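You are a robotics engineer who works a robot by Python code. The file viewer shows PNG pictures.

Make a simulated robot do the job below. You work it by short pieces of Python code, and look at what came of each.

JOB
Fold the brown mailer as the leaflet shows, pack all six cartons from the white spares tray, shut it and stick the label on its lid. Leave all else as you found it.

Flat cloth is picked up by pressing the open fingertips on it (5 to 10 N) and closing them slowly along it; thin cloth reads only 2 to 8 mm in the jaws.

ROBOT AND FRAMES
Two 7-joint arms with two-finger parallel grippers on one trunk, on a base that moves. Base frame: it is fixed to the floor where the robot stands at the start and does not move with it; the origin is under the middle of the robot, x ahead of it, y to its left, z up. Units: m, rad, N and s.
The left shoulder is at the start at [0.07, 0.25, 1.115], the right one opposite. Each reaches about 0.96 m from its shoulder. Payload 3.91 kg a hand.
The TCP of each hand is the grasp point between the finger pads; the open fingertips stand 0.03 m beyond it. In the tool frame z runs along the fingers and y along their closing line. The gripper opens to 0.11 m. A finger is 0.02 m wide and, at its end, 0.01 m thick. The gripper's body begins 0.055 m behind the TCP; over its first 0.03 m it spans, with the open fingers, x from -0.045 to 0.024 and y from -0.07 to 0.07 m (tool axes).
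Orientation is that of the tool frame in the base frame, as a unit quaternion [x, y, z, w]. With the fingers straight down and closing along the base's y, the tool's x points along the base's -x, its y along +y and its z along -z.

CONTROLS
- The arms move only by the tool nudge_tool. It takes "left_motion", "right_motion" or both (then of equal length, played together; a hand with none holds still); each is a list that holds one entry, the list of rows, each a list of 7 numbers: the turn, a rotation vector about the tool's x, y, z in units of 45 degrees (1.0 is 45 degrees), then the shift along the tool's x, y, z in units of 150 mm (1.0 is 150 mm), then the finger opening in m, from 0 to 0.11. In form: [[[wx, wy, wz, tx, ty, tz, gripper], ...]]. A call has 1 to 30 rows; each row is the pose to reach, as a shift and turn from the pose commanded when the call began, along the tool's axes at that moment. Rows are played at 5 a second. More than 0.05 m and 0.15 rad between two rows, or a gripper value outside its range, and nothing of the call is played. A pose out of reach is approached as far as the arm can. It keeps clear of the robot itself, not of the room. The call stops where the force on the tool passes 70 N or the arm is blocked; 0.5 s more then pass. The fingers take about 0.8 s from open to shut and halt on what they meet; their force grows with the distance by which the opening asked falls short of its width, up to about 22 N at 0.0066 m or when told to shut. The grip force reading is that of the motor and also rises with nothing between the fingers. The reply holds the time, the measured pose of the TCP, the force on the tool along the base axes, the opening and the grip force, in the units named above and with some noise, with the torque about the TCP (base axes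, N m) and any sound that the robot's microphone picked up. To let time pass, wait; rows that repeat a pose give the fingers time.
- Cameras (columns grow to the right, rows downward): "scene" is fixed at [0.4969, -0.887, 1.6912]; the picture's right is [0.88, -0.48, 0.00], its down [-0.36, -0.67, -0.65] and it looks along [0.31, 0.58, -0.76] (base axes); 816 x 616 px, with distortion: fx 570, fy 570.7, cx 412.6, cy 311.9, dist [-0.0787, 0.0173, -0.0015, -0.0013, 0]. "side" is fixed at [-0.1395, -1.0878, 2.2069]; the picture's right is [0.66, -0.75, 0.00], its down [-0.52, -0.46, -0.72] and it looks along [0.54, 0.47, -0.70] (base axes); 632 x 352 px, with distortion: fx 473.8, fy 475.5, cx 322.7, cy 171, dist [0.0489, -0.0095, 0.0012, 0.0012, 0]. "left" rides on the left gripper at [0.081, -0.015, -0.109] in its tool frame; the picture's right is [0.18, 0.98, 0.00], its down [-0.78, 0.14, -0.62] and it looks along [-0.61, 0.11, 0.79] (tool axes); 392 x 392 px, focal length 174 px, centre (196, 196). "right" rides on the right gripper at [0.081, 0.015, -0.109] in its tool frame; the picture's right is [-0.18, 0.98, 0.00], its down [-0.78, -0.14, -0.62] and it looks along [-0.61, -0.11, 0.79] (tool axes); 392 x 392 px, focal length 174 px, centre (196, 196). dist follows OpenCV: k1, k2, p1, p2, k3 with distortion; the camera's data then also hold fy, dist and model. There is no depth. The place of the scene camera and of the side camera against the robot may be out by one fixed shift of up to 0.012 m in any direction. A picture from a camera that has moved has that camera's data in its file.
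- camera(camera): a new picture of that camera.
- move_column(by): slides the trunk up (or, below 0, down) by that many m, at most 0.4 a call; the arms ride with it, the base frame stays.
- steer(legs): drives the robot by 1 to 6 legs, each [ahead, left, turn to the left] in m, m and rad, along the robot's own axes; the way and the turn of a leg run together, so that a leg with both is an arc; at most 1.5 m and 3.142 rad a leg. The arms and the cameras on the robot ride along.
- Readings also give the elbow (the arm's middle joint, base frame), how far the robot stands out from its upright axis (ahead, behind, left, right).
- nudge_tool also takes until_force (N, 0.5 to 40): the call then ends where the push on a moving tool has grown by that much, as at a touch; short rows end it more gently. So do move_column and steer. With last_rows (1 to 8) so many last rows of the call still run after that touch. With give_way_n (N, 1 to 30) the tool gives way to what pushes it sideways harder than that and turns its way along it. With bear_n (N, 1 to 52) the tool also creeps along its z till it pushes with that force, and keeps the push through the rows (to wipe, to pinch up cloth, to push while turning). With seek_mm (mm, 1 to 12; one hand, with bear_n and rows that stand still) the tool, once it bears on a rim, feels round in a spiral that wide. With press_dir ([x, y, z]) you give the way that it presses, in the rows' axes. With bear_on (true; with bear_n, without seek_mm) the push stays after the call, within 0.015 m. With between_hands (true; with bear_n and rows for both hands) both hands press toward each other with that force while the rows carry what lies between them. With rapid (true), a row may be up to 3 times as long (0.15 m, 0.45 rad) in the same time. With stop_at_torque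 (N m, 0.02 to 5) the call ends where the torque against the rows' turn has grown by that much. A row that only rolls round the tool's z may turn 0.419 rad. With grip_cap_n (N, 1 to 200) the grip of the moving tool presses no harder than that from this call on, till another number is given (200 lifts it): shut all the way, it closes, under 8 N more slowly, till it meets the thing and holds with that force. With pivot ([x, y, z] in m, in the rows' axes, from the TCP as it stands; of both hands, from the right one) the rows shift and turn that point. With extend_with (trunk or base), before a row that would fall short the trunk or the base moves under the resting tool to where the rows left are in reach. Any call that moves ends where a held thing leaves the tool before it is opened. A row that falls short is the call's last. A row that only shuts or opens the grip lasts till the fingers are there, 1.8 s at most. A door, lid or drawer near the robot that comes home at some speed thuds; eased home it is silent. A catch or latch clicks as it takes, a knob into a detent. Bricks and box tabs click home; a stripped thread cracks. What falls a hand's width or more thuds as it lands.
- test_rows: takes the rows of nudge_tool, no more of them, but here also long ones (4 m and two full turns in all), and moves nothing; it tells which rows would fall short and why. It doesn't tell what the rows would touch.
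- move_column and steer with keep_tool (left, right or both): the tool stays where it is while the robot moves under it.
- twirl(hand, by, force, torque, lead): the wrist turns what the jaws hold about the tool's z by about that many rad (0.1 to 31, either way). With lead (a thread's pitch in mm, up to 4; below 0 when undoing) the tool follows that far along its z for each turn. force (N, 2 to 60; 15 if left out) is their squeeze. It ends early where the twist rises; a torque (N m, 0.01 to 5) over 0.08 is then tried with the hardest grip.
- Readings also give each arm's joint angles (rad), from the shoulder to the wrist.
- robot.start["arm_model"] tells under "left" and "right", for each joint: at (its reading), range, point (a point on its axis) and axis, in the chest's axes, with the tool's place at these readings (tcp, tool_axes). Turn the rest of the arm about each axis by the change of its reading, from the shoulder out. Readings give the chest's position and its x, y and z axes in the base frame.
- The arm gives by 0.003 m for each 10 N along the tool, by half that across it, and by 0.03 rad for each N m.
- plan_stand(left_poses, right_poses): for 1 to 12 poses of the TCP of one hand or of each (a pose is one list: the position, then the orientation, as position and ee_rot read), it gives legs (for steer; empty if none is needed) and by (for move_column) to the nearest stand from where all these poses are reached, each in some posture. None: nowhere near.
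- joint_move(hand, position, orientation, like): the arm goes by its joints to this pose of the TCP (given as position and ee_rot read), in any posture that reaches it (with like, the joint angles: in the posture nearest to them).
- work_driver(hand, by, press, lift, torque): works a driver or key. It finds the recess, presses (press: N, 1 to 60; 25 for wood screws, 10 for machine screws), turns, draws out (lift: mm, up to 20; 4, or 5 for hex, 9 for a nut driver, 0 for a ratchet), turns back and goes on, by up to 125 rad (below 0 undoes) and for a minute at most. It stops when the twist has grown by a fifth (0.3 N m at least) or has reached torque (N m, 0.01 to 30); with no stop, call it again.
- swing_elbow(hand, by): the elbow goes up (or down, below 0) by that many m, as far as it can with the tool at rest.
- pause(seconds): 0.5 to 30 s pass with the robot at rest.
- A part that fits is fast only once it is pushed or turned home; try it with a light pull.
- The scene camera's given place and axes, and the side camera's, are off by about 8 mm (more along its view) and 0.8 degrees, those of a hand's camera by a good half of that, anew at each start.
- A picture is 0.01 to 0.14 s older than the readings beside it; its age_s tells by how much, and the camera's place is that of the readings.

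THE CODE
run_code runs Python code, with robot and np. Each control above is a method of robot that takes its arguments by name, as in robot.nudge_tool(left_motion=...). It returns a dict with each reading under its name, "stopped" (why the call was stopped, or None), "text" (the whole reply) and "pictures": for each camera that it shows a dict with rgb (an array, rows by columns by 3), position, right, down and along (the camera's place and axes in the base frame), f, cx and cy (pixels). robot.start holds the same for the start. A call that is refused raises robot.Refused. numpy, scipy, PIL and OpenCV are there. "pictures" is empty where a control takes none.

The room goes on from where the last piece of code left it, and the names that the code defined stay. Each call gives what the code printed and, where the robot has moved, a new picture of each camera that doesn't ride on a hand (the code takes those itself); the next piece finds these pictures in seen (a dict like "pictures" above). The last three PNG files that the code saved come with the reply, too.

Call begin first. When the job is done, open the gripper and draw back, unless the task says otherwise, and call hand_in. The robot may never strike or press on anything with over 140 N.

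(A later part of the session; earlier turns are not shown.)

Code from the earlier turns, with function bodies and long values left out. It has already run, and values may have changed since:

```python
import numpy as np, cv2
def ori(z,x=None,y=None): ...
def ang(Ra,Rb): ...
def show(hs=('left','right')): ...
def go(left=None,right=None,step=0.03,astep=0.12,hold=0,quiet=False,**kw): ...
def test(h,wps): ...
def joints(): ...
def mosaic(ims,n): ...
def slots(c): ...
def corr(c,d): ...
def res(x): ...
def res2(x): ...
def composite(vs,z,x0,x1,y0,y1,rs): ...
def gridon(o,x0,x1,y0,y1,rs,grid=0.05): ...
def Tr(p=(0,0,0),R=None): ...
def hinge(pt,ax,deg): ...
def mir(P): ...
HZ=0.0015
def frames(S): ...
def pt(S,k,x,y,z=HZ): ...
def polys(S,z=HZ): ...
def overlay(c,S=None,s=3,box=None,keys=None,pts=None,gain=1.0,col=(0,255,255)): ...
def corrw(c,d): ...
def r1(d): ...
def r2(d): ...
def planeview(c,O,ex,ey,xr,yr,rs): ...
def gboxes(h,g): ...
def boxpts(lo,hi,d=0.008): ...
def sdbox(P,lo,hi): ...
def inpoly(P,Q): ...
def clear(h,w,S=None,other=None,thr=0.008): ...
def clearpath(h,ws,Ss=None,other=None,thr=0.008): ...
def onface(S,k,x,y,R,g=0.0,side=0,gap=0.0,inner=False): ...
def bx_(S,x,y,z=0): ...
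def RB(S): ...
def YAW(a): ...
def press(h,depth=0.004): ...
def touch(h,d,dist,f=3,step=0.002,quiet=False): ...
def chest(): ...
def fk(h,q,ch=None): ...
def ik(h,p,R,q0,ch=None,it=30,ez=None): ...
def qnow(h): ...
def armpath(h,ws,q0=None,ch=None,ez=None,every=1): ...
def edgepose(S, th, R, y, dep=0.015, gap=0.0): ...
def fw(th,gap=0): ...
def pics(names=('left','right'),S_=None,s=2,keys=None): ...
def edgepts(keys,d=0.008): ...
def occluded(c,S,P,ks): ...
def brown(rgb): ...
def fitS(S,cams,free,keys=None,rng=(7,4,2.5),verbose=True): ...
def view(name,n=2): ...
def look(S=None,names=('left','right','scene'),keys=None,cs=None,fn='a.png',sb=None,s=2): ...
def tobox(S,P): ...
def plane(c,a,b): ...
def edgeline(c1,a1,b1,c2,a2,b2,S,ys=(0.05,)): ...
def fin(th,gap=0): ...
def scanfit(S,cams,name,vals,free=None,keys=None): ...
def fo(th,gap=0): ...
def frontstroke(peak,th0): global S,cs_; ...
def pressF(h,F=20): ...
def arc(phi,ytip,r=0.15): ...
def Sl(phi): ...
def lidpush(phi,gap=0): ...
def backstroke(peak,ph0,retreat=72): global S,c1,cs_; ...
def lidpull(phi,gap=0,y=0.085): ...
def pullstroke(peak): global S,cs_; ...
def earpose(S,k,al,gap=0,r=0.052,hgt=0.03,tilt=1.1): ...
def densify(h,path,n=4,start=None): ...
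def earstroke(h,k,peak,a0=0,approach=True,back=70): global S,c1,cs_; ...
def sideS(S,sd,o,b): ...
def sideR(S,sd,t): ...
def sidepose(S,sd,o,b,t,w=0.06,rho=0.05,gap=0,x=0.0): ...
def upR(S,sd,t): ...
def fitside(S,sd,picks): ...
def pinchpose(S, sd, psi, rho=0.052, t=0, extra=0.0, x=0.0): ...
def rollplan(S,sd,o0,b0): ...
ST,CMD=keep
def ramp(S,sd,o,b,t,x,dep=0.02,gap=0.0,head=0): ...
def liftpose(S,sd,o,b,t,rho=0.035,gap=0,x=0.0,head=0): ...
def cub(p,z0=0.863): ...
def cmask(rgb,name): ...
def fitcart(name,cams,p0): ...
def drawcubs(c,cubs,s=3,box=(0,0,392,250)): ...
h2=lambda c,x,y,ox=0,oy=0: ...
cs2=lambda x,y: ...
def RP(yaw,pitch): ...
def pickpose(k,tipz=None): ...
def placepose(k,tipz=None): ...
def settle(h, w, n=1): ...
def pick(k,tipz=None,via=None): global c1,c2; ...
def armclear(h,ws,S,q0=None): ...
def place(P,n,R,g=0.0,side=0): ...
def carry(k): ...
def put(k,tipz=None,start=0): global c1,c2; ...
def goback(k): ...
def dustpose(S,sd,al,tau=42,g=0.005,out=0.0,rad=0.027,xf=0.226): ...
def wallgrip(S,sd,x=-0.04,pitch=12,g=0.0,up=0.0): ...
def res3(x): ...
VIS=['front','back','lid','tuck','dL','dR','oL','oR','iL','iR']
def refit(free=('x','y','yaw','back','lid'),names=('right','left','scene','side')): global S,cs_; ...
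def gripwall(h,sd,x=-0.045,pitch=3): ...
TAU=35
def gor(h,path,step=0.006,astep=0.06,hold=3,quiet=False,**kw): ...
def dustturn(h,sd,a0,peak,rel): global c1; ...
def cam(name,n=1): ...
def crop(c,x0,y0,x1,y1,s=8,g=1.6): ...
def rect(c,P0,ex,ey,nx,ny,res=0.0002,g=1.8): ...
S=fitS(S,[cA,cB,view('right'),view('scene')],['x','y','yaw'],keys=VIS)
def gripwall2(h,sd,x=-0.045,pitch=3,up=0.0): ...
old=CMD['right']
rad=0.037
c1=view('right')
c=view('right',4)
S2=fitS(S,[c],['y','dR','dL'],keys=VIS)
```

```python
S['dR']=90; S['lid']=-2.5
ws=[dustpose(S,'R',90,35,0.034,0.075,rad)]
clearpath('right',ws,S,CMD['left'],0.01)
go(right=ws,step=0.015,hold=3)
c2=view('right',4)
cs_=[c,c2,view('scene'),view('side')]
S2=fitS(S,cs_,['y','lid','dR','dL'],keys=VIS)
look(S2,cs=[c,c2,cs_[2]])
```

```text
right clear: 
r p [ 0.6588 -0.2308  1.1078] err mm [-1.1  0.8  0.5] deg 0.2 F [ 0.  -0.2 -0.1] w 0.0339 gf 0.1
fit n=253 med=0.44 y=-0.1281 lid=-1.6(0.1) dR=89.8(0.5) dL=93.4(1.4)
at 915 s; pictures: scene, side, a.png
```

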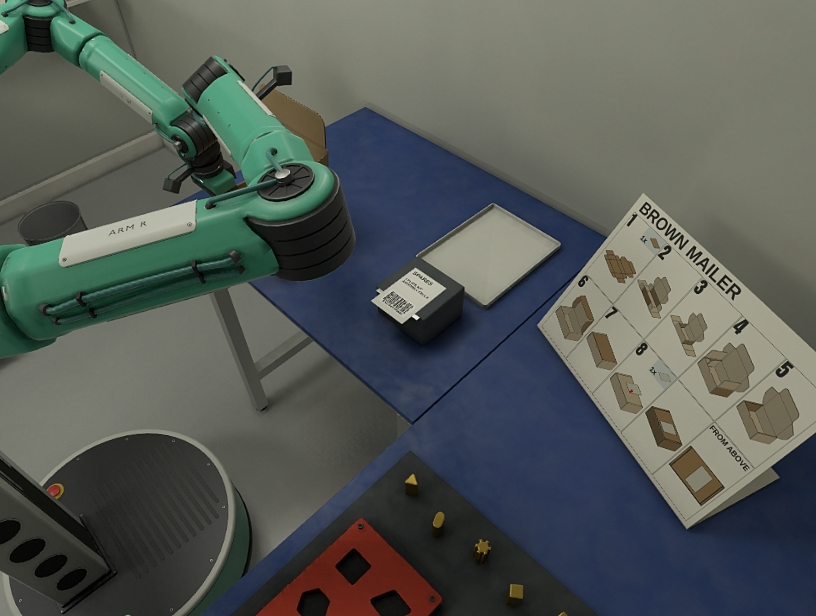

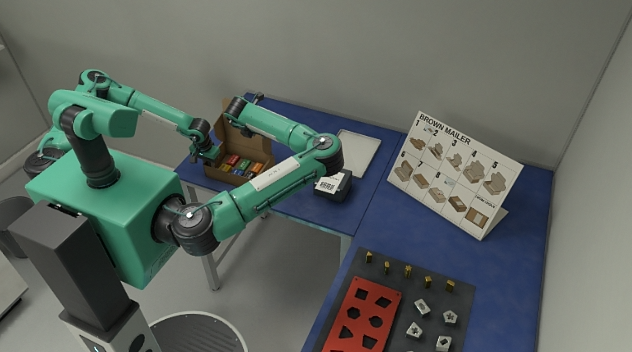

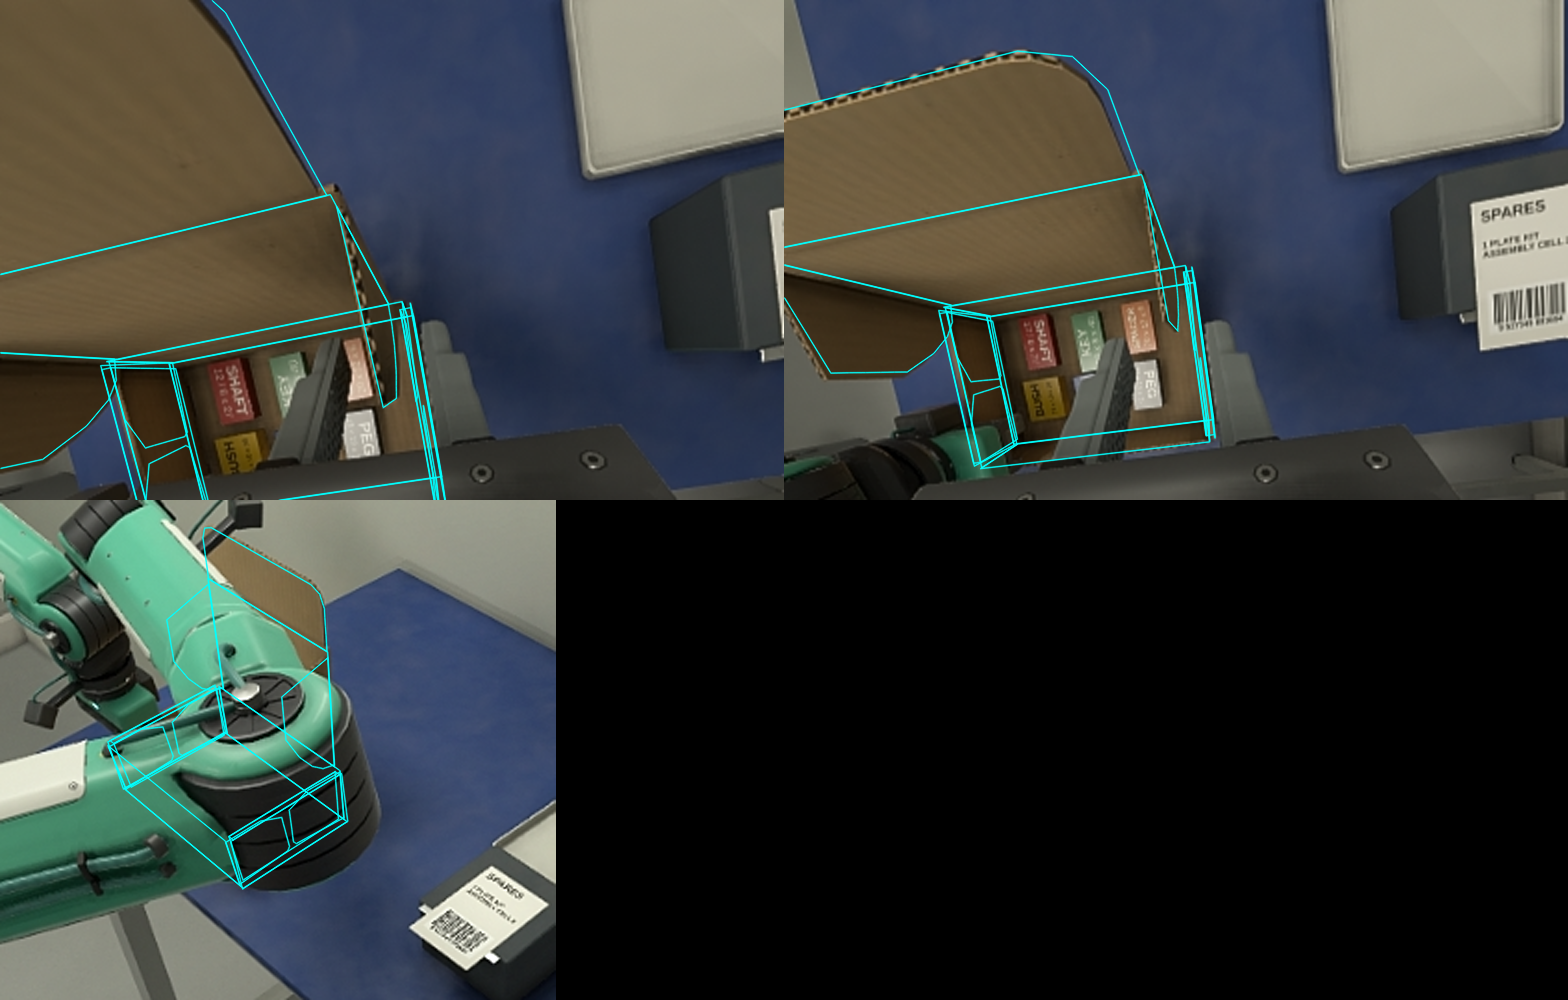

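```python
S=S2; S['dL']=91
def tuckpose(S,sd,al,tau=55,g=0.0055,out=0.0,rad=0.035,yy=0.03,flip=1):
    sg=1 if sd=='L' else -1; F=frames(dict(S,tuck=al))['tuck']; t=np.radians(tau)
    z=F[:3,:3]@np.array([-np.cos(t),-sg*np.sin(t),0]); R=ori(z,x=flip*F[:3,0])
    P=(F@np.array([0.2875+rad,sg*yy,HZ,1]))[:3]
    return (P-z*(0.03+out),R,g)
print(HZ)
old=CMD['right']
for tau in (45,55,65):
  for flip in (1,-1):
    print('---',tau,flip)
    als=(0,20,40,60,80,95,106)
    ws=[tuckpose(S,'R',0,tau,0.026,0.07,flip=flip)]+[tuckpose(S,'R',a,tau,flip=flip) for a in als]
    armpath('right',ws)
    for a in (0,60,106):
        CMD['right']=tuckpose(S,'R',a,tau,flip=flip)
        clearpath('right',[CMD['right']],dict(S,tuck=a),CMD['left'],0.01)
    CMD['right']=old
```

```text
0.0015
--- 45 1
0 [ 1.55  0.52 -1.33  1.19 -1.01  1.35 -0.92] elb [ 0.47 -0.56  1.24]  
1 [ 1.49  0.46 -1.37  1.22 -1.05  1.24 -0.9 ] elb [ 0.48 -0.54  1.22]  
2 [ 1.48  0.59 -1.39  1.51 -1.27  0.96 -0.91] elb [ 0.46 -0.59  1.21]  
3 [ 1.45  0.68 -1.45  1.73 -1.6   0.68 -0.86] elb [ 0.44 -0.62  1.21]  
4 [ 1.35  0.74 -1.45  1.88 -2.17  0.47 -0.65] elb [ 0.42 -0.64  1.18]  
5 [ 1.06  0.74 -1.26  1.93 -2.75  0.38 -0.56] elb [ 0.39 -0.64  1.1 ]  
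6 [ 0.81  0.68 -1.06  1.89 -3.11  0.24 -0.61] elb [ 0.36 -0.62  1.03]  [5]
7 [ 0.64  0.59 -0.9   1.83 -3.31  0.09 -0.69] elb [ 0.33 -0.59  0.98]  [5]
right clear: f+/tuck 1@0, f-/tuck 1@0, F+/tuck 1@0, F-/tuck 1@0
right clear: f+/tuck 1@0, f-/tuck 1@0, F+/tuck 1@0, F-/tuck 1@0
right clear: f+/tuck 1@0, f-/tuck 1@0, F+/tuck 1@0, F-/tuck 1@0, body/dR 0@0
--- 45 -1
0 [ 1.55  0.52 -1.33  1.19 -1.    1.35  2.22] elb [ 0.47 -0.56  1.24]  
1 [ 1.49  0.46 -1.37  1.22 -1.05  1.24  2.24] elb [ 0.48 -0.54  1.22]  
2 [ 1.48  0.59 -1.39  1.51 -1.27  0.95  2.23] elb [ 0.46 -0.59  1.21]  
3 [ 1.46  0.68 -1.45  1.73 -1.6   0.67  2.29] elb [ 0.44 -0.62  1.21]  
4 [ 1.36  0.74 -1.46  1.88 -2.17  0.47  2.49] elb [ 0.42 -0.64  1.18]  
5 [ 1.06  0.74 -1.26  1.93 -2.76  0.38  2.58] elb [ 0.39 -0.64  1.1 ]  
6 [ 0.81  0.68 -1.06  1.89 -3.11  0.24  2.53] elb [ 0.36 -0.62  1.03]  [5]
7 [ 0.64  0.59 -0.9   1.83 -3.32  0.09  2.45] elb [ 0.33 -0.59  0.98]  [5]
right clear: f+/tuck 1@0, f-/tuck 1@0, F+/tuck 1@0, F-/tuck 1@0
right clear: f+/tuck 1@0, f-/tuck 1@0, F+/tuck 1@0, F-/tuck 1@0
right clear: f+/tuck 1@0, f-/tuck 1@0, F+/tuck 1@0, F-/tuck 1@0, body/dR 0@0
--- 55 1
0 [ 1.46  0.57 -1.27  1.22 -0.91  1.27 -1.01] elb [ 0.46 -0.58  1.21]  
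1 [ 1.41  0.5  -1.31  1.23 -0.95  1.16 -0.99] elb [ 0.47 -0.56  1.19]  
2 [ 1.38  0.61 -1.31  1.48 -1.13  0.91 -1.09] elb [ 0.45 -0.6   1.18]  
3 [ 1.33  0.69 -1.32  1.67 -1.35  0.65 -1.18] elb [ 0.43 -0.62  1.17]  
4 [ 1.26  0.75 -1.36  1.79 -1.62  0.38 -1.24] elb [ 0.41 -0.64  1.15]  
5 [ 1.12  0.76 -1.32  1.84 -2.02  0.16 -1.25] elb [ 0.39 -0.65  1.11]  
6 [ 0.99  0.74 -1.25  1.81 -2.22  0.   -1.36] elb [ 0.37 -0.64  1.08]  
7 [ 0.93  0.72 -1.24  1.76 -2.33 -0.15 -1.46] elb [ 0.37 -0.63  1.06]  
right clear: f+/tuck 1@0, f-/tuck 1@0, F+/tuck 1@0, F-/tuck 1@0
right clear: f+/tuck 1@0, f-/tuck 1@0, F+/tuck 1@0, F-/tuck 1@0
right clear: f+/tuck 1@0, f-/tuck 1@0, F+/tuck 1@0, F-/tuck 1@0, F-/dR 2@0, body/dR -2@0
--- 55 -1
0 [ 1.47  0.58 -1.3   1.22 -0.89  1.26  2.13] elb [ 0.46 -0.58  1.21]  
1 [ 1.43  0.5  -1.33  1.24 -0.93  1.15  2.15] elb [ 0.47 -0.56  1.19]  
2 [ 1.39  0.61 -1.33  1.48 -1.11  0.89  2.05] elb [ 0.45 -0.6   1.19]  
3 [ 1.35  0.7  -1.35  1.67 -1.33  0.63  1.96] elb [ 0.43 -0.62  1.17]  
4 [ 1.28  0.75 -1.39  1.79 -1.61  0.36  1.9 ] elb [ 0.41 -0.64  1.16]  
5 [ 1.13  0.77 -1.34  1.84 -2.04  0.15  1.92] elb [ 0.39 -0.65  1.12]  
6 [ 0.99  0.74 -1.25  1.81 -2.26  0.    1.81] elb [ 0.37 -0.64  1.08]  
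7 [ 0.92  0.72 -1.23  1.76 -2.36 -0.14  1.71] elb [ 0.37 -0.63  1.06]  
right clear: f+/tuck 1@0, f-/tuck 1@0, F+/tuck 1@0, F-/tuck 1@0
right clear: f+/tuck 1@0, f-/tuck 1@0, F+/tuck 1@0, F-/tuck 1@0
right clear: f+/tuck 1@0, f-/tuck 1@0, F+/tuck 1@0, F-/tuck 1@0, F+/dR 2@0, body/dR -2@0
--- 65 1
0 [ 1.35  0.61 -1.2   1.23 -0.8   1.2  -1.11] elb [ 0.45 -0.6   1.18]  
1 [ 1.33  0.52 -1.24  1.24 -0.84  1.1  -1.09] elb [ 0.46 -0.57  1.16]  
2 [ 1.27  0.6  -1.21  1.44 -0.98  0.89 -1.27] elb [ 0.44 -0.59  1.15]  
3 [ 1.19  0.67 -1.17  1.59 -1.1   0.7  -1.49] elb [ 0.42 -0.62  1.13]  
4 [ 1.07  0.7  -1.11  1.69 -1.2   0.53 -1.78] elb [ 0.4  -0.63  1.1 ]  
5 [ 0.89  0.67 -0.98  1.72 -1.2   0.44 -2.21] elb [ 0.37 -0.62  1.05]  
6 [ 0.73  0.59 -0.81  1.7  -1.14  0.47 -2.62] elb [ 0.35 -0.59  1.  ]  
7 [ 0.62  0.51 -0.68  1.66 -1.09  0.54 -2.94] elb [ 0.34 -0.57  0.96]  
right clear: f+/tuck 1@0, f-/tuck 1@0, F+/tuck 1@0, F-/tuck 1@0
right clear: f+/tuck 1@0, f-/tuck 1@0, F+/tuck 1@0, F-/tuck 1@0
right clear: f+/tuck 1@0, f-/tuck 1@0, F+/tuck 1@0, F-/tuck 1@0, F+/dR 10@0, F-/dR -7@0, body/dR -2@0
--- 65 -1
0 [ 1.38  0.61 -1.26  1.23 -0.76  1.18  2.01] elb [ 0.45 -0.6   1.18]  
1 [ 1.35  0.53 -1.29  1.24 -0.8   1.08  2.03] elb [ 0.46 -0.57  1.17]  
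2 [ 1.3   0.61 -1.26  1.44 -0.93  0.87  1.85] elb [ 0.44 -0.6   1.16]  
3 [ 1.22  0.68 -1.22  1.59 -1.06  0.67  1.63] elb [ 0.42 -0.62  1.14]  
4 [ 1.1   0.71 -1.16  1.69 -1.15  0.51  1.34] elb [ 0.4  -0.63  1.11]  
5 [ 0.91  0.68 -1.01  1.72 -1.16  0.42  0.92] elb [ 0.38 -0.62  1.05]  
6 [ 0.74  0.6  -0.83  1.7  -1.11  0.45  0.5 ] elb [ 0.35 -0.6   1.  ]  
7 [ 0.63  0.52 -0.7   1.66 -1.07  0.53  0.19] elb [ 0.34 -0.57  0.97]  
right clear: f+/tuck 1@0, f-/tuck 1@0, F+/tuck 1@0, F-/tuck 1@0
right clear: f+/tuck 1@0, f-/tuck 1@0, F+/tuck 1@0, F-/tuck 1@0
right clear: f+/tuck 1@0, f-/tuck 1@0, F+/tuck 1@0, F-/tuck 1@0, F+/dR -7@0, F-/dR 10@0, body/dR -2@0
at 915 s; pictures: none, as the robot has not moved
```

```python
old=CMD['right']
for tau,rad,yy,flip in ((65,0.04,-0.01,-1),(68,0.04,-0.02,-1),(62,0.038,-0.01,-1),(65,0.04,-0.03,-1),(65,0.04,-0.05,1)):
    print('---',tau,rad,yy,flip)
    als=(0,20,40,60,80,95,104)
    ws=[tuckpose(S,'R',0,tau,0.026,0.07,rad,yy,flip)]+[tuckpose(S,'R',a,tau,0.003,0,rad,yy,flip) for a in als]
    armpath('right',ws)
    print(armclear('right',ws,S))
    for a in (0,60,104):
        CMD['right']=tuckpose(S,'R',a,tau,0.003,0,rad,yy,flip)
        clearpath('right',[CMD['right']],dict(S,tuck=a),CMD['left'],0.015)
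    CMD['right']=old
joints()
```

```text
--- 65 0.04 -0.01 -1
0 [ 1.38  0.55 -1.24  1.24 -0.8   1.14  2.07] elb [ 0.46 -0.58  1.18]  
1 [ 1.36  0.46 -1.28  1.23 -0.84  1.04  2.08] elb [ 0.47 -0.54  1.17]  
2 [ 1.31  0.55 -1.26  1.44 -0.99  0.83  1.92] elb [ 0.46 -0.57  1.16]  
3 [ 1.24  0.61 -1.25  1.6  -1.14  0.63  1.73] elb [ 0.44 -0.6   1.14]  
4 [ 1.14  0.65 -1.21  1.7  -1.27  0.45  1.47] elb [ 0.42 -0.61  1.11]  
5 [ 0.97  0.63 -1.09  1.73 -1.29  0.34  1.06] elb [ 0.39 -0.6   1.06]  
6 [ 0.78  0.56 -0.91  1.71 -1.21  0.38  0.6 ] elb [ 0.37 -0.58  1.  ]  
7 [ 0.67  0.48 -0.78  1.68 -1.16  0.44  0.31] elb [ 0.35 -0.56  0.97]  
(np.float64(0.062), 7)
right clear: f+/tuck -0@0, f-/tuck -0@0, F+/tuck -0@0, F-/tuck -0@0, body/tuck -9@0
right clear: f+/tuck -0@0, f-/tuck -0@0, F+/tuck -0@0, F-/tuck -0@0, body/tuck -9@0
right clear: f+/tuck -0@0, f-/tuck -0@0, F+/tuck -0@0, F-/tuck -0@0, body/tuck -9@0, body/dR -9@0, neck/dR 12@0
--- 68 0.04 -0.02 -1
0 [ 1.35  0.55 -1.23  1.24 -0.77  1.11  2.04] elb [ 0.46 -0.58  1.17]  
1 [ 1.33  0.45 -1.26  1.23 -0.81  1.01  2.06] elb [ 0.47 -0.54  1.16]  
2 [ 1.28  0.53 -1.24  1.42 -0.95  0.82  1.87] elb [ 0.46 -0.57  1.15]  
3 [ 1.21  0.58 -1.21  1.57 -1.08  0.64  1.65] elb [ 0.44 -0.59  1.13]  
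4 [ 1.1   0.61 -1.16  1.66 -1.19  0.49  1.37] elb [ 0.42 -0.6   1.09]  
5 [ 0.93  0.59 -1.03  1.69 -1.21  0.42  0.95] elb [ 0.4  -0.59  1.05]  
6 [ 0.78  0.52 -0.88  1.67 -1.17  0.45  0.54] elb [ 0.37 -0.57  1.  ]  
7 [ 0.69  0.46 -0.78  1.64 -1.14  0.51  0.28] elb [ 0.36 -0.55  0.97]  
(np.float64(0.051), 7)
right clear: f+/tuck -0@0, f-/tuck -0@0, F+/tuck -0@0, F-/tuck -0@0, body/tuck -13@0, neck/tuck 13@0
right clear: f+/tuck -0@0, f-/tuck -0@0, F+/tuck -0@0, F-/tuck -0@0, body/tuck -13@0, neck/tuck 13@0
right clear: f+/tuck 0@0, f-/tuck -0@0, F+/tuck 0@0, F-/tuck -0@0, body/tuck -13@0, neck/tuck 13@0, body/dR -6@0, neck/dR 2@0
--- 62 0.038 -0.01 -1
0 [ 1.41  0.54 -1.26  1.23 -0.84  1.16  2.1 ] elb [ 0.46 -0.57  1.19]  
1 [ 1.38  0.45 -1.29  1.23 -0.88  1.06  2.12] elb [ 0.48 -0.54  1.18]  
2 [ 1.34  0.55 -1.29  1.45 -1.04  0.84  1.97] elb [ 0.46 -0.57  1.17]  
3 [ 1.28  0.62 -1.29  1.62 -1.22  0.61  1.82] elb [ 0.44 -0.6   1.15]  
4 [ 1.19  0.66 -1.29  1.72 -1.39  0.4   1.63] elb [ 0.42 -0.61  1.13]  
5 [ 1.04  0.66 -1.21  1.76 -1.43  0.24  1.24] elb [ 0.4  -0.61  1.08]  
6 [ 0.82  0.58 -0.98  1.74 -1.29  0.27  0.7 ] elb [ 0.37 -0.59  1.01]  
7 [ 0.68  0.5  -0.81  1.7  -1.21  0.36  0.36] elb [ 0.35 -0.56  0.97]  
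(np.float64(0.063), 7)
right clear: f+/tuck -0@0, f-/tuck -0@0, F+/tuck -0@0, F-/tuck -0@0, body/tuck -8@0
right clear: f+/tuck -0@0, f-/tuck -0@0, F+/tuck -0@0, F-/tuck -0@0, body/tuck -8@0
right clear: f+/tuck -0@0, f-/tuck -0@0, F+/tuck 0@0, F-/tuck -0@0, body/tuck -8@0, body/dR -5@0, neck/dR 12@0
--- 65 0.04 -0.03 -1
0 [ 1.38  0.52 -1.24  1.24 -0.82  1.12  2.09] elb [ 0.47 -0.57  1.18]  
1 [ 1.35  0.42 -1.28  1.23 -0.87  1.02  2.11] elb [ 0.48 -0.53  1.17]  
2 [ 1.31  0.51 -1.27  1.43 -1.02  0.81  1.94] elb [ 0.46 -0.56  1.16]  
3 [ 1.25  0.57 -1.26  1.59 -1.18  0.61  1.77] elb [ 0.45 -0.58  1.14]  
4 [ 1.16  0.61 -1.24  1.69 -1.32  0.42  1.53] elb [ 0.43 -0.6   1.11]  
5 [ 1.    0.6  -1.14  1.72 -1.35  0.31  1.13] elb [ 0.41 -0.59  1.06]  
6 [ 0.81  0.53 -0.95  1.7  -1.26  0.34  0.65] elb [ 0.38 -0.57  1.01]  
7 [ 0.69  0.46 -0.82  1.67 -1.2   0.41  0.34] elb [ 0.36 -0.55  0.97]  
(np.float64(0.047), 7)
right clear: f+/tuck -0@0, f-/tuck -0@0, F+/tuck -0@0, F-/tuck -0@0, body/tuck -10@0, neck/tuck 6@0, cam/tuck 12@0
right clear: f+/tuck -0@0, f-/tuck -0@0, F+/tuck -0@0, F-/tuck -0@0, body/tuck -10@0, neck/tuck 6@0, cam/tuck 12@0
right clear: f+/tuck -0@0, f-/tuck -0@0, F+/tuck -0@0, F-/tuck -0@0, body/tuck -10@0, neck/tuck 6@0, cam/tuck 12@0, body/dR 4@0, neck/dR -5@0, cam/dR 5@0
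--- 65 0.04 -0.05 1
0 [ 1.36  0.48 -1.2   1.24 -0.88  1.12 -1.02] elb [ 0.47 -0.55  1.17]  
1 [ 1.33  0.38 -1.24  1.21 -0.92  1.02 -1.  ] elb [ 0.48 -0.51  1.16]  
2 [ 1.29  0.47 -1.24  1.42 -1.08  0.82 -1.16] elb [ 0.47 -0.55  1.15]  
3 [ 1.24  0.53 -1.24  1.58 -1.25  0.62 -1.32] elb [ 0.45 -0.57  1.13]  
4 [ 1.15  0.57 -1.23  1.68 -1.41  0.43 -1.54] elb [ 0.44 -0.58  1.11]  
5 [ 1.01  0.56 -1.16  1.71 -1.44  0.29 -1.93] elb [ 0.41 -0.58  1.06]  
6 [ 0.83  0.5  -0.99  1.69 -1.32  0.31 -2.44] elb [ 0.39 -0.56  1.01]  
7 [ 0.71  0.43 -0.85  1.66 -1.24  0.38 -2.76] elb [ 0.37 -0.53  0.97]  
(np.float64(0.034), 7)
right clear: f+/tuck -0@0, f-/tuck -0@0, F+/tuck -0@0, F-/tuck -0@0, body/tuck -24@0, neck/tuck -4@0
right clear: f+/tuck -0@0, f-/tuck -0@0, F+/tuck -0@0, F-/tuck -0@0, body/tuck -24@0, neck/tuck -4@0
right clear: f+/tuck -0@0, f-/tuck -0@0, F+/tuck -0@0, F-/tuck -0@0, body/tuck -24@0, neck/tuck -4@0, body/dR 15@0, neck/dR -3@0
l q [1.641, 0.506, -2.065, 1.782, -1.691, 1.089, -1.798] elbow [0.481 0.297 1.258]
r q [1.745, 0.588, -1.693, 1.946, -1.967, 1.372, 1.379] elbow [ 0.453 -0.588  1.299]
chest [ 0.053 -0.129  1.242] base [ 0.049 -0.13 ] head -0.3
at 915 s; pictures: none, as the robot has not moved
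```

```python
import io,contextlib,re
def clr(h,w,Sx,other=None,thr=0.03):
    old=CMD[h]; CMD[h]=w; b=io.StringIO()
    with contextlib.redirect_stdout(b): clearpath(h,[w],Sx,other,thr)
    CMD[h]=old
    return {m[0]:int(m[1]) for m in re.findall(r'([\w+\-]+/[\w.+\-]+) (-?\d+)@',b.getvalue())}
import time; t0=time.time()
res=[]
for tau in (35,45,55,62,68):
  for rad in (0.034,0.042):
    for yy in (0.0,0.02,0.04,0.06):
      for flip in (1,-1):
        d=clr('right',tuckpose(S,'R',102,tau,0.003,0,rad,yy,flip),dict(S,tuck=102),None)
        d={k:v for k,v in d.items() if not re.match(r'[fF][+-]/tuck',k)}
        m=min(d.values()) if d else 30
        res.append((m,tau,rad,yy,flip,{k:v for k,v in d.items() if v<m+6}))
res.sort(key=lambda r:-r[0])
for r_ in res[:25]: print(r_)
print(time.time()-t0)
```

```text
(30, 35, 0.042, 0.0, -1, {})
(26, 35, 0.042, 0.02, -1, {'body/dR': 26})
(23, 35, 0.034, 0.0, -1, {'f+/lid': 24, 'f-/lid': 26, 'body/tuck': 23})
(22, 35, 0.042, 0.04, -1, {'F+/dR': 26, 'body/dR': 22})
(20, 35, 0.034, 0.02, -1, {'f+/lid': 24, 'body/tuck': 23, 'body/dR': 20})
(20, 35, 0.042, 0.04, 1, {'body/dR': 20})
(19, 35, 0.042, 0.0, 1, {'body/tuck': 19, 'body/dR': 19})
(18, 45, 0.042, 0.0, -1, {'body/tuck': 18})
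(15, 45, 0.042, 0.04, 1, {'F-/dR': 15, 'body/dR': 16})
(15, 45, 0.042, 0.04, -1, {'F+/dR': 15, 'body/dR': 16})
(14, 35, 0.034, 0.04, 1, {'body/dR': 14})
(14, 35, 0.034, 0.04, -1, {'body/dR': 14})
(11, 35, 0.034, 0.0, 1, {'body/tuck': 11, 'body/dR': 15})
(11, 45, 0.042, 0.02, -1, {'body/dR': 11})
(10, 35, 0.042, 0.02, 1, {'body/dR': 10})
(10, 45, 0.034, 0.0, -1, {'body/tuck': 10})
(10, 45, 0.034, 0.04, 1, {'F-/dR': 10, 'body/dR': 10})
(10, 45, 0.034, 0.04, -1, {'F+/dR': 10, 'body/dR': 10})
(9, 35, 0.042, 0.06, 1, {'F-/dR': 9})
(9, 35, 0.042, 0.06, -1, {'F+/dR': 9})
(5, 35, 0.034, 0.06, 1, {'F-/dR': 5})
(5, 35, 0.034, 0.06, -1, {'F+/dR': 5})
(5, 45, 0.034, 0.02, -1, {'body/dR': 5})
(4, 45, 0.042, 0.0, 1, {'body/tuck': 6, 'body/dR': 4})
(4, 55, 0.042, 0.0, -1, {'body/tuck': 4, 'body/dR': 7})
1.355489730834961
at 915 s; pictures: none, as the robot has not moved
```

```python
def shifted(ws,d): return [(w[0]-np.array(d),w[1],w[2]) for w in ws]
tau,rad,yy,flip=45,0.04,0.0,-1
als=(0,20,40,60,80,95,104)
ws=[tuckpose(S,'R',0,tau,0.026,0.07,rad,yy,flip)]+[tuckpose(S,'R',a,tau,0.003,0,rad,yy,flip) for a in als]
for d in ((-0.1,0,0),(-0.1,-0.1,0),(-0.12,-0.05,-0.08),(-0.05,-0.1,-0.1),(0,0,-0.12)):
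    print('---',d)
    armpath('right',shifted(ws,d))
    armpath('left',shifted([CMD['left']],d))
print(robot.start['arm_model']['right'].keys() if isinstance(robot.start['arm_model']['right'],dict) else '')
```

```text
--- (-0.1, 0, 0)
0 [ 1.62  0.12 -1.3   0.43 -1.03  1.55  1.91] elb [ 0.52 -0.41  1.27]  
1 [ 1.55  0.08 -1.31  0.48 -1.05  1.45  1.94] elb [ 0.52 -0.4   1.24]  
2 [ 1.5   0.33 -1.35  1.03 -1.2   1.07  1.99] elb [ 0.5  -0.49  1.22]  
3 [ 1.45  0.47 -1.4   1.34 -1.43  0.73  2.01] elb [ 0.48 -0.55  1.2 ]  
4 [ 1.4   0.55 -1.47  1.52 -1.83  0.42  2.14] elb [ 0.46 -0.58  1.18]  
5 [ 1.17  0.56 -1.3   1.59 -2.46  0.26  2.3 ] elb [ 0.44 -0.58  1.11]  
6 [ 0.95  0.51 -1.11  1.56 -2.77  0.12  2.22] elb [ 0.41 -0.56  1.04]  
7 [ 0.85  0.46 -1.01  1.51 -2.9  -0.    2.13] elb [ 0.4  -0.54  1.01]  [5]
0 [ 1.59  0.4  -2.01  1.42 -1.54  1.11 -2.09] elb [0.5  0.26 1.24]  
--- (-0.1, -0.1, 0)
0 [ 1.66 -0.18 -1.26  0.06 -1.08  1.56  1.84] elb [ 0.5  -0.26  1.29] e0.007 [4]
1 [ 1.58 -0.19 -1.26  0.17 -1.11  1.44  1.89] elb [ 0.51 -0.34  1.24] e0.017 
2 [ 1.5   0.13 -1.34  0.9  -1.27  1.03  2.06] elb [ 0.52 -0.42  1.22]  
3 [ 1.48  0.27 -1.43  1.23 -1.54  0.7   2.15] elb [ 0.51 -0.47  1.21]  
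4 [ 1.44  0.34 -1.52  1.42 -2.06  0.42  2.42] elb [ 0.5  -0.5   1.19]  
5 [ 1.19  0.35 -1.33  1.49 -2.73  0.35  2.55] elb [ 0.47 -0.5   1.1 ]  
6 [ 0.97  0.3  -1.13  1.46 -3.1   0.22  2.48] elb [ 0.44 -0.48  1.03]  [5]
7 [ 0.85  0.24 -1.    1.41 -3.28  0.08  2.39] elb [ 0.42 -0.46  0.99]  [5]
0 [ 1.62  0.59 -2.05  1.48 -1.55  1.08 -2.22] elb [0.46 0.33 1.25]  
--- (-0.12, -0.05, -0.08)
0 [ 1.76 -0.09 -1.25  0.09 -1.06  1.67  1.88] elb [ 0.51 -0.4   1.3 ] e0.040 
1 [ 1.7  -0.16 -1.26  0.09 -1.07  1.58  1.87] elb [ 0.52 -0.37  1.27] e0.036 
2 [ 1.8  -0.48 -1.26 -0.59 -1.04  1.5   1.33] elb [ 0.45 -0.18  1.33]  [2, 4]
3 [ 1.83 -0.68 -1.24 -0.97 -0.88  1.37  0.89] elb [ 0.41 -0.12  1.33]  [2, 4]
4 [ 1.8  -0.8  -1.22 -1.2  -0.61  1.26  0.46] elb [ 0.38 -0.08  1.31]  [2, 4]
5 [ 1.72 -0.85 -1.2  -1.31 -0.27  1.23  0.  ] elb [ 0.36 -0.07  1.29]  [2, 4]
6 [ 1.63 -0.85 -1.2  -1.31 -0.02  1.27 -0.33] elb [ 0.37 -0.07  1.26]  [2, 4]
7 [ 1.57 -0.84 -1.2  -1.28  0.12  1.32 -0.52] elb [ 0.37 -0.07  1.25]  [2, 4]
0 [ 1.71  0.51 -1.98  1.44 -1.46  1.21 -2.21] elb [0.48 0.29 1.28]  
--- (-0.05, -0.1, -0.1)
0 [ 1.72  0.09 -1.27  0.65 -1.04  1.49  2.21] elb [ 0.51 -0.4   1.31]  
1 [ 1.66  0.03 -1.29  0.68 -1.07  1.39  2.23] elb [ 0.52 -0.38  1.28]  
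2 [ 1.64  0.22 -1.35  1.12 -1.25  1.07  2.27] elb [ 0.51 -0.45  1.27]  
3 [ 1.64  0.33 -1.44  1.42 -1.54  0.78  2.36] elb [ 0.5  -0.5   1.27]  
4 [ 1.62  0.41 -1.52  1.62 -2.07  0.55  2.61] elb [ 0.49 -0.52  1.26]  
5 [ 1.41  0.43 -1.42  1.72 -2.71  0.52  2.76] elb [ 0.48 -0.53  1.19]  
6 [ 1.21  0.41 -1.29  1.72 -3.11  0.45  2.75] elb [ 0.47 -0.52  1.11]  [5]
7 [ 1.08  0.38 -1.19  1.69 -3.35  0.36  2.73] elb [ 0.45 -0.51  1.07]  [5]
0 [ 1.8   0.71 -2.02  1.73 -1.5   1.21 -2.12] elb [0.43 0.36 1.31]  
--- (0, 0, -0.12)
0 [ 1.73  0.41 -1.3   1.05 -0.96  1.48  2.32] elb [ 0.48 -0.52  1.31]  
1 [ 1.67  0.36 -1.33  1.12 -1.    1.36  2.35] elb [ 0.49 -0.51  1.28]  
2 [ 1.67  0.5  -1.35  1.43 -1.2   1.09  2.33] elb [ 0.47 -0.56  1.28]  
3 [ 1.66  0.61 -1.4   1.69 -1.5   0.82  2.37] elb [ 0.45 -0.6   1.27]  
4 [ 1.61  0.68 -1.46  1.88 -1.98  0.6   2.54] elb [ 0.44 -0.62  1.26]  
5 [ 1.4   0.71 -1.37  1.98 -2.59  0.52  2.69] elb [ 0.43 -0.63  1.19]  
6 [ 1.18  0.69 -1.23  1.99 -2.99  0.44  2.7 ] elb [ 0.41 -0.62  1.13]  [5]
7 [ 1.04  0.65 -1.13  1.96 -3.22  0.36  2.67] elb [ 0.4  -0.61  1.08]  [5]
0 [ 1.82  0.55 -1.97  1.85 -1.5   1.24 -1.85] elb [0.46 0.31 1.32]  
dict_keys(['at', 'range', 'point', 'axis', 'slides', 'tcp', 'tool_axes'])
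at 915 s; pictures: none, as the robot has not moved
```

```python
print(np.round(robot.start['arm_model']['right']['range'],2))
for tau,rad,yy in ((45,0.04,0.0),(50,0.041,0.0)):
  ws=[tuckpose(S,'R',0,tau,0.026,0.07,rad,yy,flip)]+[tuckpose(S,'R',a,tau,0.003,0,rad,yy,flip) for a in als]
  for d in ((-0.06,0.12,0),(-0.06,0.2,0),(-0.05,0.15,0.05)):
    print('---',tau,d)
    armpath('right',shifted(ws,d))
    armpath('left',shifted([CMD['left']],d))
  print(clr('right',ws[-1],dict(S,tuck=104),CMD['left']))
```

```text
[[-1.15  2.97]
 [-0.4   2.57]
 [-2.57  2.57]
 [ 0.03  2.51]
 [-2.86  2.86]
 [-2.01  2.01]
 [-3.    3.  ]]
--- 45 (-0.06, 0.12, 0)
0 [ 1.59  0.47 -1.35  0.81 -0.96  1.54  1.96] elb [ 0.48 -0.55  1.25]  
1 [ 1.52  0.44 -1.36  0.9  -0.98  1.42  1.99] elb [ 0.49 -0.54  1.23]  
2 [ 1.48  0.62 -1.35  1.27 -1.13  1.09  1.95] elb [ 0.45 -0.6   1.22]  
3 [ 1.41  0.75 -1.35  1.53 -1.32  0.77  1.89] elb [ 0.42 -0.64  1.2 ]  
4 [ 1.33  0.84 -1.38  1.7  -1.58  0.44  1.85] elb [ 0.39 -0.67  1.18]  
5 [ 1.15  0.86 -1.32  1.76 -2.05  0.16  1.95] elb [ 0.37 -0.67  1.13]  
6 [ 0.93  0.82 -1.14  1.73 -2.31 -0.01  1.88] elb [ 0.35 -0.66  1.08]  
7 [ 0.85  0.78 -1.09  1.68 -2.4  -0.14  1.79] elb [ 0.34 -0.65  1.05]  
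0 [ 1.57  0.19 -1.98  1.41 -1.57  1.15 -1.88] elb [0.52 0.18 1.24]  
--- 45 (-0.06, 0.2, 0)
0 [ 1.61  0.54 -1.37  0.72 -0.92  1.64  1.84] elb [ 0.47 -0.57  1.26]  
1 [ 1.54  0.53 -1.38  0.85 -0.94  1.51  1.89] elb [ 0.47 -0.57  1.23]  
2 [ 1.48  0.73 -1.35  1.23 -1.05  1.17  1.81] elb [ 0.42 -0.63  1.22]  
3 [ 1.39  0.87 -1.32  1.5  -1.18  0.84  1.7 ] elb [ 0.38 -0.68  1.2 ]  
4 [ 1.25  0.96 -1.28  1.67 -1.29  0.51  1.51] elb [ 0.35 -0.7   1.17]  
5 [ 1.    0.97 -1.11  1.73 -1.22  0.25  1.07] elb [ 0.32 -0.7   1.12]  
6 [ 0.65  0.82 -0.71  1.7  -1.05  0.29  0.49] elb [ 0.3  -0.67  1.03]  
7 [ 0.5   0.67 -0.48  1.65 -0.99  0.4   0.18] elb [ 0.28 -0.62  0.97]  
0 [ 1.54  0.01 -1.95  1.24 -1.54  1.18 -1.86] elb [0.52 0.1  1.22]  
--- 45 (-0.05, 0.15, 0.05)
0 [ 1.53  0.55 -1.37  0.88 -0.95  1.5   1.91] elb [ 0.47 -0.58  1.23]  
1 [ 1.46  0.51 -1.38  0.95 -0.97  1.38  1.94] elb [ 0.47 -0.56  1.2 ]  
2 [ 1.41  0.69 -1.36  1.31 -1.12  1.05  1.87] elb [ 0.43 -0.62  1.19]  
3 [ 1.32  0.81 -1.36  1.55 -1.29  0.72  1.79] elb [ 0.4  -0.66  1.18]  
4 [ 1.22  0.89 -1.36  1.7  -1.49  0.39  1.68] elb [ 0.37 -0.68  1.15]  
5 [ 1.08  0.91 -1.34  1.74 -1.48  0.06  1.33] elb [ 0.35 -0.69  1.12]  
6 [ 0.56  0.7  -0.7   1.69 -1.21  0.25  0.52] elb [ 0.29 -0.63  0.98]  
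7 [ 0.42  0.53 -0.45  1.63 -1.12  0.4   0.14] elb [ 0.27 -0.57  0.93]  
0 [ 1.49  0.11 -2.    1.33 -1.62  1.1  -1.84] elb [0.52 0.14 1.2 ]  
{'f+/lid': 28, 'f+/tuck': 0, 'f-/tuck': 0, 'F+/tuck': 0, 'F-/tuck': 0, 'body/tuck': 16, 'body/dR': 21}
--- 50 (-0.06, 0.12, 0)
0 [ 1.56  0.49 -1.33  0.82 -0.89  1.52  1.93] elb [ 0.48 -0.56  1.24]  
1 [ 1.5   0.46 -1.34  0.9  -0.91  1.4   1.96] elb [ 0.48 -0.54  1.22]  
2 [ 1.44  0.63 -1.32  1.25 -1.05  1.08  1.87] elb [ 0.45 -0.6   1.2 ]  
3 [ 1.36  0.75 -1.3   1.5  -1.2   0.78  1.75] elb [ 0.41 -0.64  1.18]  
4 [ 1.25  0.83 -1.28  1.65 -1.35  0.48  1.58] elb [ 0.39 -0.66  1.16]  
5 [ 1.05  0.84 -1.17  1.71 -1.35  0.24  1.2 ] elb [ 0.36 -0.67  1.11]  
6 [ 0.74  0.72 -0.82  1.68 -1.17  0.27  0.6 ] elb [ 0.33 -0.63  1.02]  
7 [ 0.58  0.58 -0.6   1.64 -1.1   0.38  0.25] elb [ 0.32 -0.59  0.97]  
0 [ 1.57  0.19 -1.98  1.41 -1.57  1.15 -1.88] elb [0.52 0.18 1.24]  
--- 50 (-0.06, 0.2, 0)
0 [ 1.58  0.55 -1.35  0.71 -0.86  1.63  1.81] elb [ 0.47 -0.58  1.25]  
1 [ 1.51  0.55 -1.36  0.84 -0.87  1.49  1.86] elb [ 0.47 -0.57  1.22]  
2 [ 1.45  0.73 -1.32  1.2  -0.97  1.17  1.74] elb [ 0.42 -0.64  1.21]  
3 [ 1.34  0.86 -1.27  1.46 -1.06  0.86  1.57] elb [ 0.38 -0.67  1.19]  
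4 [ 1.19  0.94 -1.19  1.61 -1.11  0.58  1.31] elb [ 0.35 -0.69  1.15]  
5 [ 0.92  0.93 -0.98  1.67 -1.01  0.39  0.82] elb [ 0.32 -0.69  1.1 ]  
6 [ 0.66  0.81 -0.68  1.64 -0.9   0.42  0.35] elb [ 0.3  -0.66  1.03]  
7 [ 0.55  0.69 -0.52  1.6  -0.86  0.5   0.08] elb [ 0.29 -0.63  0.98]  
0 [ 1.54  0.01 -1.95  1.24 -1.54  1.18 -1.86] elb [0.52 0.1  1.22]  
--- 50 (-0.05, 0.15, 0.05)
0 [ 1.49  0.57 -1.35  0.88 -0.88  1.48  1.87] elb [ 0.46 -0.58  1.22]  
1 [ 1.43  0.53 -1.36  0.95 -0.91  1.36  1.89] elb [ 0.47 -0.57  1.2 ]  
2 [ 1.37  0.69 -1.33  1.28 -1.03  1.05  1.79] elb [ 0.43 -0.62  1.18]  
3 [ 1.27  0.81 -1.3   1.51 -1.16  0.74  1.64] elb [ 0.39 -0.66  1.16]  
4 [ 1.13  0.88 -1.24  1.65 -1.25  0.46  1.4 ] elb [ 0.36 -0.68  1.13]  
5 [ 0.85  0.85 -1.01  1.68 -1.16  0.29  0.88] elb [ 0.33 -0.67  1.07]  
6 [ 0.57  0.69 -0.67  1.64 -1.03  0.37  0.34] elb [ 0.3  -0.63  0.98]  
7 [ 0.46  0.56 -0.49  1.59 -0.98  0.49  0.04] elb [ 0.28 -0.59  0.94]  
0 [ 1.49  0.11 -2.    1.33 -1.62  1.1  -1.84] elb [0.52 0.14 1.2 ]  
{'f+/lid': 28, 'f+/tuck': 0, 'f-/tuck': 0, 'F+/tuck': 0, 'F-/tuck': 0, 'body/tuck': 10, 'body/dR': 13, 'neck/dR': 29}
at 915 s; pictures: none, as the robot has not moved
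```

```python
tau,rad,yy,flip=52,0.041,0.0,-1
ws=[tuckpose(S,'R',0,tau,0.026,0.08,rad,yy,flip)]+[tuckpose(S,'R',a,tau,0.003,0,rad,yy,flip) for a in als]
armpath('right',ws)
print(np.round(CMD['right'][1],2),np.round(ws[0][1],2),ws[0][0],np.degrees(ang(CMD['right'][1],ws[0][1])))
mid=(np.array([0.66,-0.26,1.23]),CMD['right'][1],0.026)
mid2=(np.array([0.72,-0.24,1.24]),ws[0][1],0.026)
clearpath('right',[mid,mid2,ws[0]],S,CMD['left'],0.02)
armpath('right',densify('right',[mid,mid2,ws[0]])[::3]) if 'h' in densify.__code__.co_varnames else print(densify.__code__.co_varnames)
```

```text
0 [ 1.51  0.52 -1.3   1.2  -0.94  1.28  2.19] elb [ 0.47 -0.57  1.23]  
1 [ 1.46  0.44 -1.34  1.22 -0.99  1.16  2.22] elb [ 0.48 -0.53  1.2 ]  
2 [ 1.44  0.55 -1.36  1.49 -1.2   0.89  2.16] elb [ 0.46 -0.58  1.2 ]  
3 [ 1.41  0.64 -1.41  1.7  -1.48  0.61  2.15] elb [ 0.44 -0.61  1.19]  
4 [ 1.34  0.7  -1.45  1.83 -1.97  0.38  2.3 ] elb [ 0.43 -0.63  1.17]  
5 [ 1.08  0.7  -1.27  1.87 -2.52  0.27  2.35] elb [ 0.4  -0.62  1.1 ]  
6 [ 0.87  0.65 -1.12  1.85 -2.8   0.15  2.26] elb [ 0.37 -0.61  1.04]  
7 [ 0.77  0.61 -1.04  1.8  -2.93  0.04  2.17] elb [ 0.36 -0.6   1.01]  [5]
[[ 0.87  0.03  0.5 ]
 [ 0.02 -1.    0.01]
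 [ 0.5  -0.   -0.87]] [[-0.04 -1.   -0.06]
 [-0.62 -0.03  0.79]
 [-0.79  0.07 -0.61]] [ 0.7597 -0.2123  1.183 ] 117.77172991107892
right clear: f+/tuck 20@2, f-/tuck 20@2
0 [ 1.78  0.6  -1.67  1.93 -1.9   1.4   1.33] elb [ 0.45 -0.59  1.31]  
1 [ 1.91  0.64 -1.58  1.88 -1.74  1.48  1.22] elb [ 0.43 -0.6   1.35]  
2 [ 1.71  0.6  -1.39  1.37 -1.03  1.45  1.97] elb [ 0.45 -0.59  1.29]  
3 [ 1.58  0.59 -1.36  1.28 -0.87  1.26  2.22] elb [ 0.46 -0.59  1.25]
at 915 s; pictures: none, as the robot has not moved
```

```python
go(right=[mid,mid2,ws[0]],hold=3)
joints()
cs_=[view('right',3),view('scene'),view('side')]
S=fitS(S,cs_,['y','lid','tuck'],keys=VIS)
look(S,cs=cs_[:2])
for tau_ in (52,56):
    w_=[tuckpose(S,'R',a,tau_,0.003,0,rad,yy,flip) for a in (0,15,30,45,60,70,80,88,96,104)]
    test('right',w_)
```

```text
r p [ 0.7592 -0.2114  1.1832] err mm [-0.6  0.9  0.2] deg 0.3 F [ 0.7 -0.3  0.1] w 0.0261 gf 0.1
l q [1.637, 0.504, -2.068, 1.78, -1.695, 1.086, -1.794] elbow [0.482 0.295 1.26 ]
r q [1.539, 0.538, -1.353, 1.225, -0.899, 1.241, 2.182] elbow [ 0.469 -0.571  1.24 ]
chest [ 0.053 -0.13   1.245] base [ 0.049 -0.13 ] head -0.3
fit n=331 med=0.29 y=-0.1243 lid=-2.2(0.2) tuck=-1.1(0.7)
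at 921 s; pictures: scene, side, a.png
```

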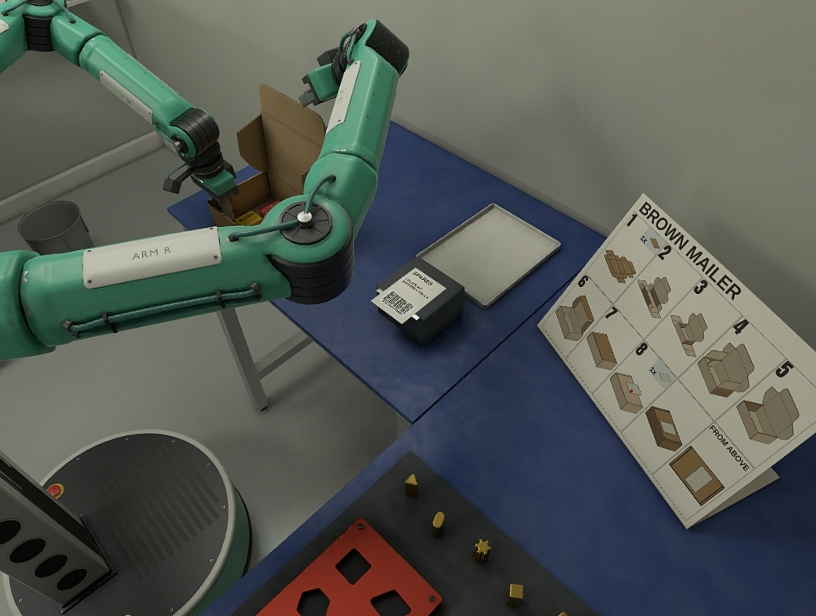

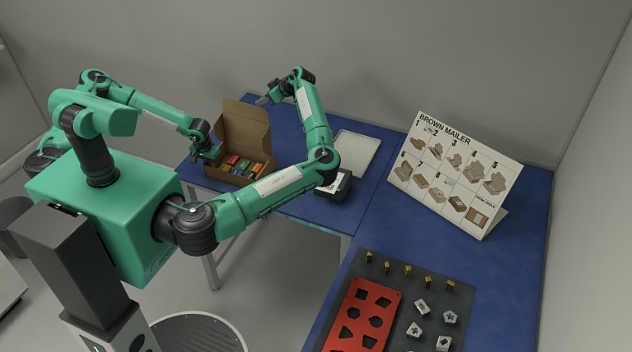

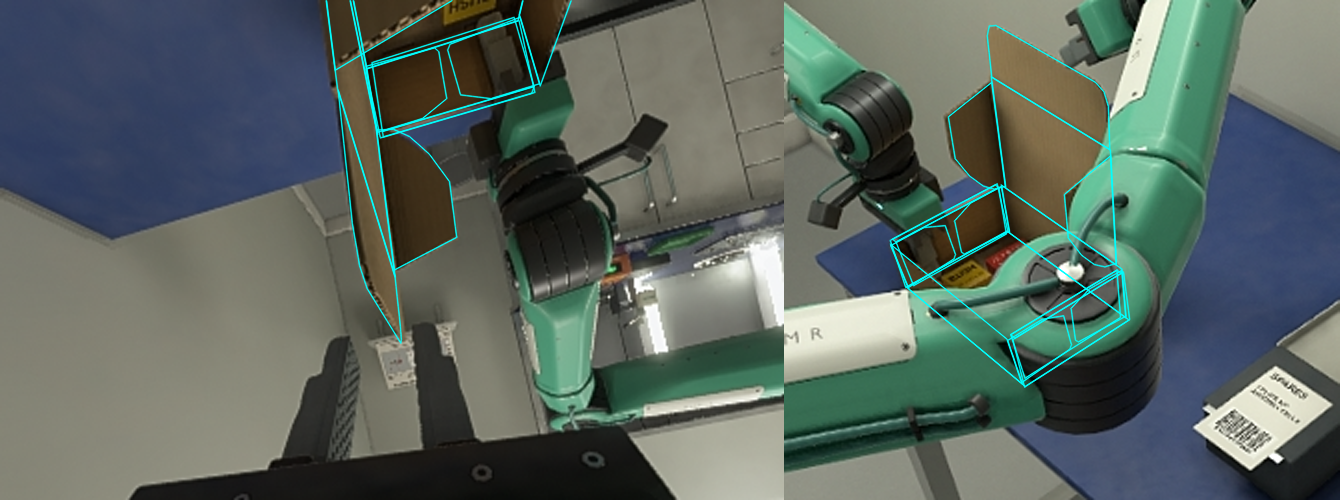

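```python
S['y']=-0.127
for tau_ in (52,56):
    w_=[tuckpose(S,'R',a,tau_,0.003,0,rad,yy,flip) for a in (0,15,30,45,60,70,80,88,96,104)]
    print(tau_,test('right',w_))
```

```text
52 every row is in reach
56 every row is in reach
at 921 s; pictures: scene, side
```

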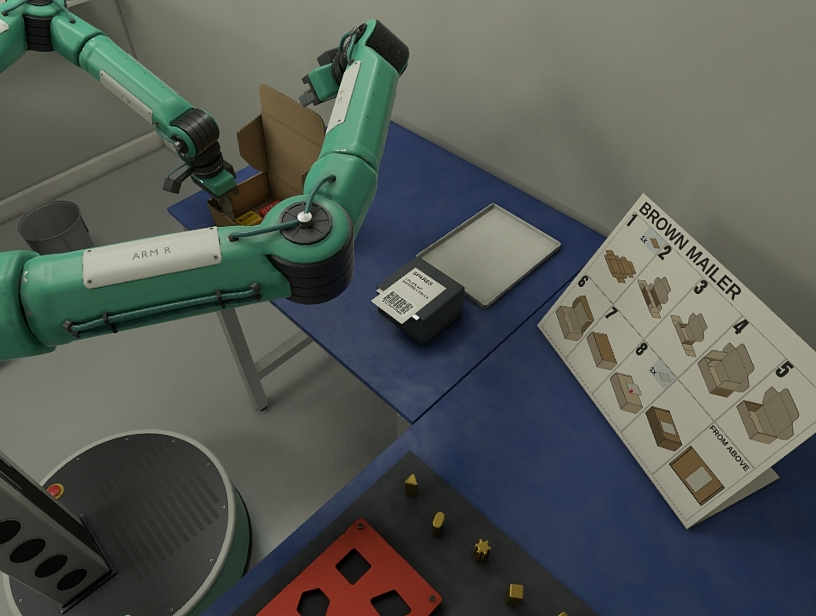

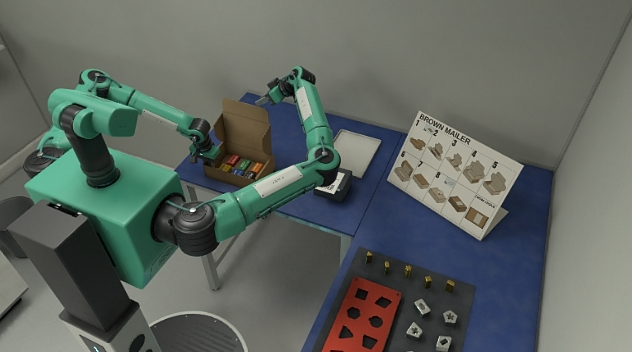

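```python
tau=52
TP=lambda a,g=0.003,out=0,S_=None: tuckpose(S_ or S,'R',a,tau,g,out,rad,yy,flip)
r=go(right=[TP(-1,0.026,0.04),TP(-1,0.026,0)],step=0.008,until_force=3,hold=2)
c0=view('right')
if not r['stopped']:
    go(right=[(None,None,0.003)],hold=6)
    gor('right',[TP(a) for a in (10,20,30)],hold=3); show(['left'])
    gor('right',[TP(a) for a in (40,50,60)],hold=3); show(['left']); joints()
    look(dict(S,tuck=60),cs=[c0,view('right'),view('scene')])
```

```text
r p [ 0.7584 -0.1469  1.1334] err mm [ 0.7  1.4 -0.2] deg 0.1 F [0.3 0.2 0.4] w 0.0261 gf 0.1
r p [ 0.7586 -0.1467  1.1333] err mm [ 0.9  1.5 -0.3] deg 0.1 F [-0.   0.2 -0.1] w 0.0029 gf 1.9
r p [ 0.726  -0.1486  1.1309] err mm [-0.4  0.5  2.7] deg 0.6 F [-1.7  1.8  6.5] w 0.0054 gf 7.5
l p [ 0.6127 -0.0151  0.9008] err mm [ 2.   0.8 -1.2] deg 0.2 F [ 1.7 -1.2 -0.6] w 0.0093 gf 22.0
  >> ['heard: click, click']
r p [ 0.7032 -0.1489  1.1114] err mm [0.3 0.7 3.1] deg 0.3 F [-1.3  1.1  3.7] w 0.0041 gf 3.4
l p [ 0.6126 -0.0152  0.9008] err mm [ 2.   0.7 -1.2] deg 0.1 F [ 0.8 -0.5 -0.1] w 0.0093 gf 21.7
l q [1.635, 0.504, -2.066, 1.777, -1.693, 1.086, -1.799] elbow [0.482 0.295 1.26 ]
r q [1.395, 0.7, -1.515, 1.831, -1.969, 0.347, 2.339] elbow [ 0.429 -0.626  1.192]
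chest [ 0.052 -0.13   1.244] base [ 0.049 -0.13 ] head -0.3
at 932 s; pictures: scene, side, a.png
```

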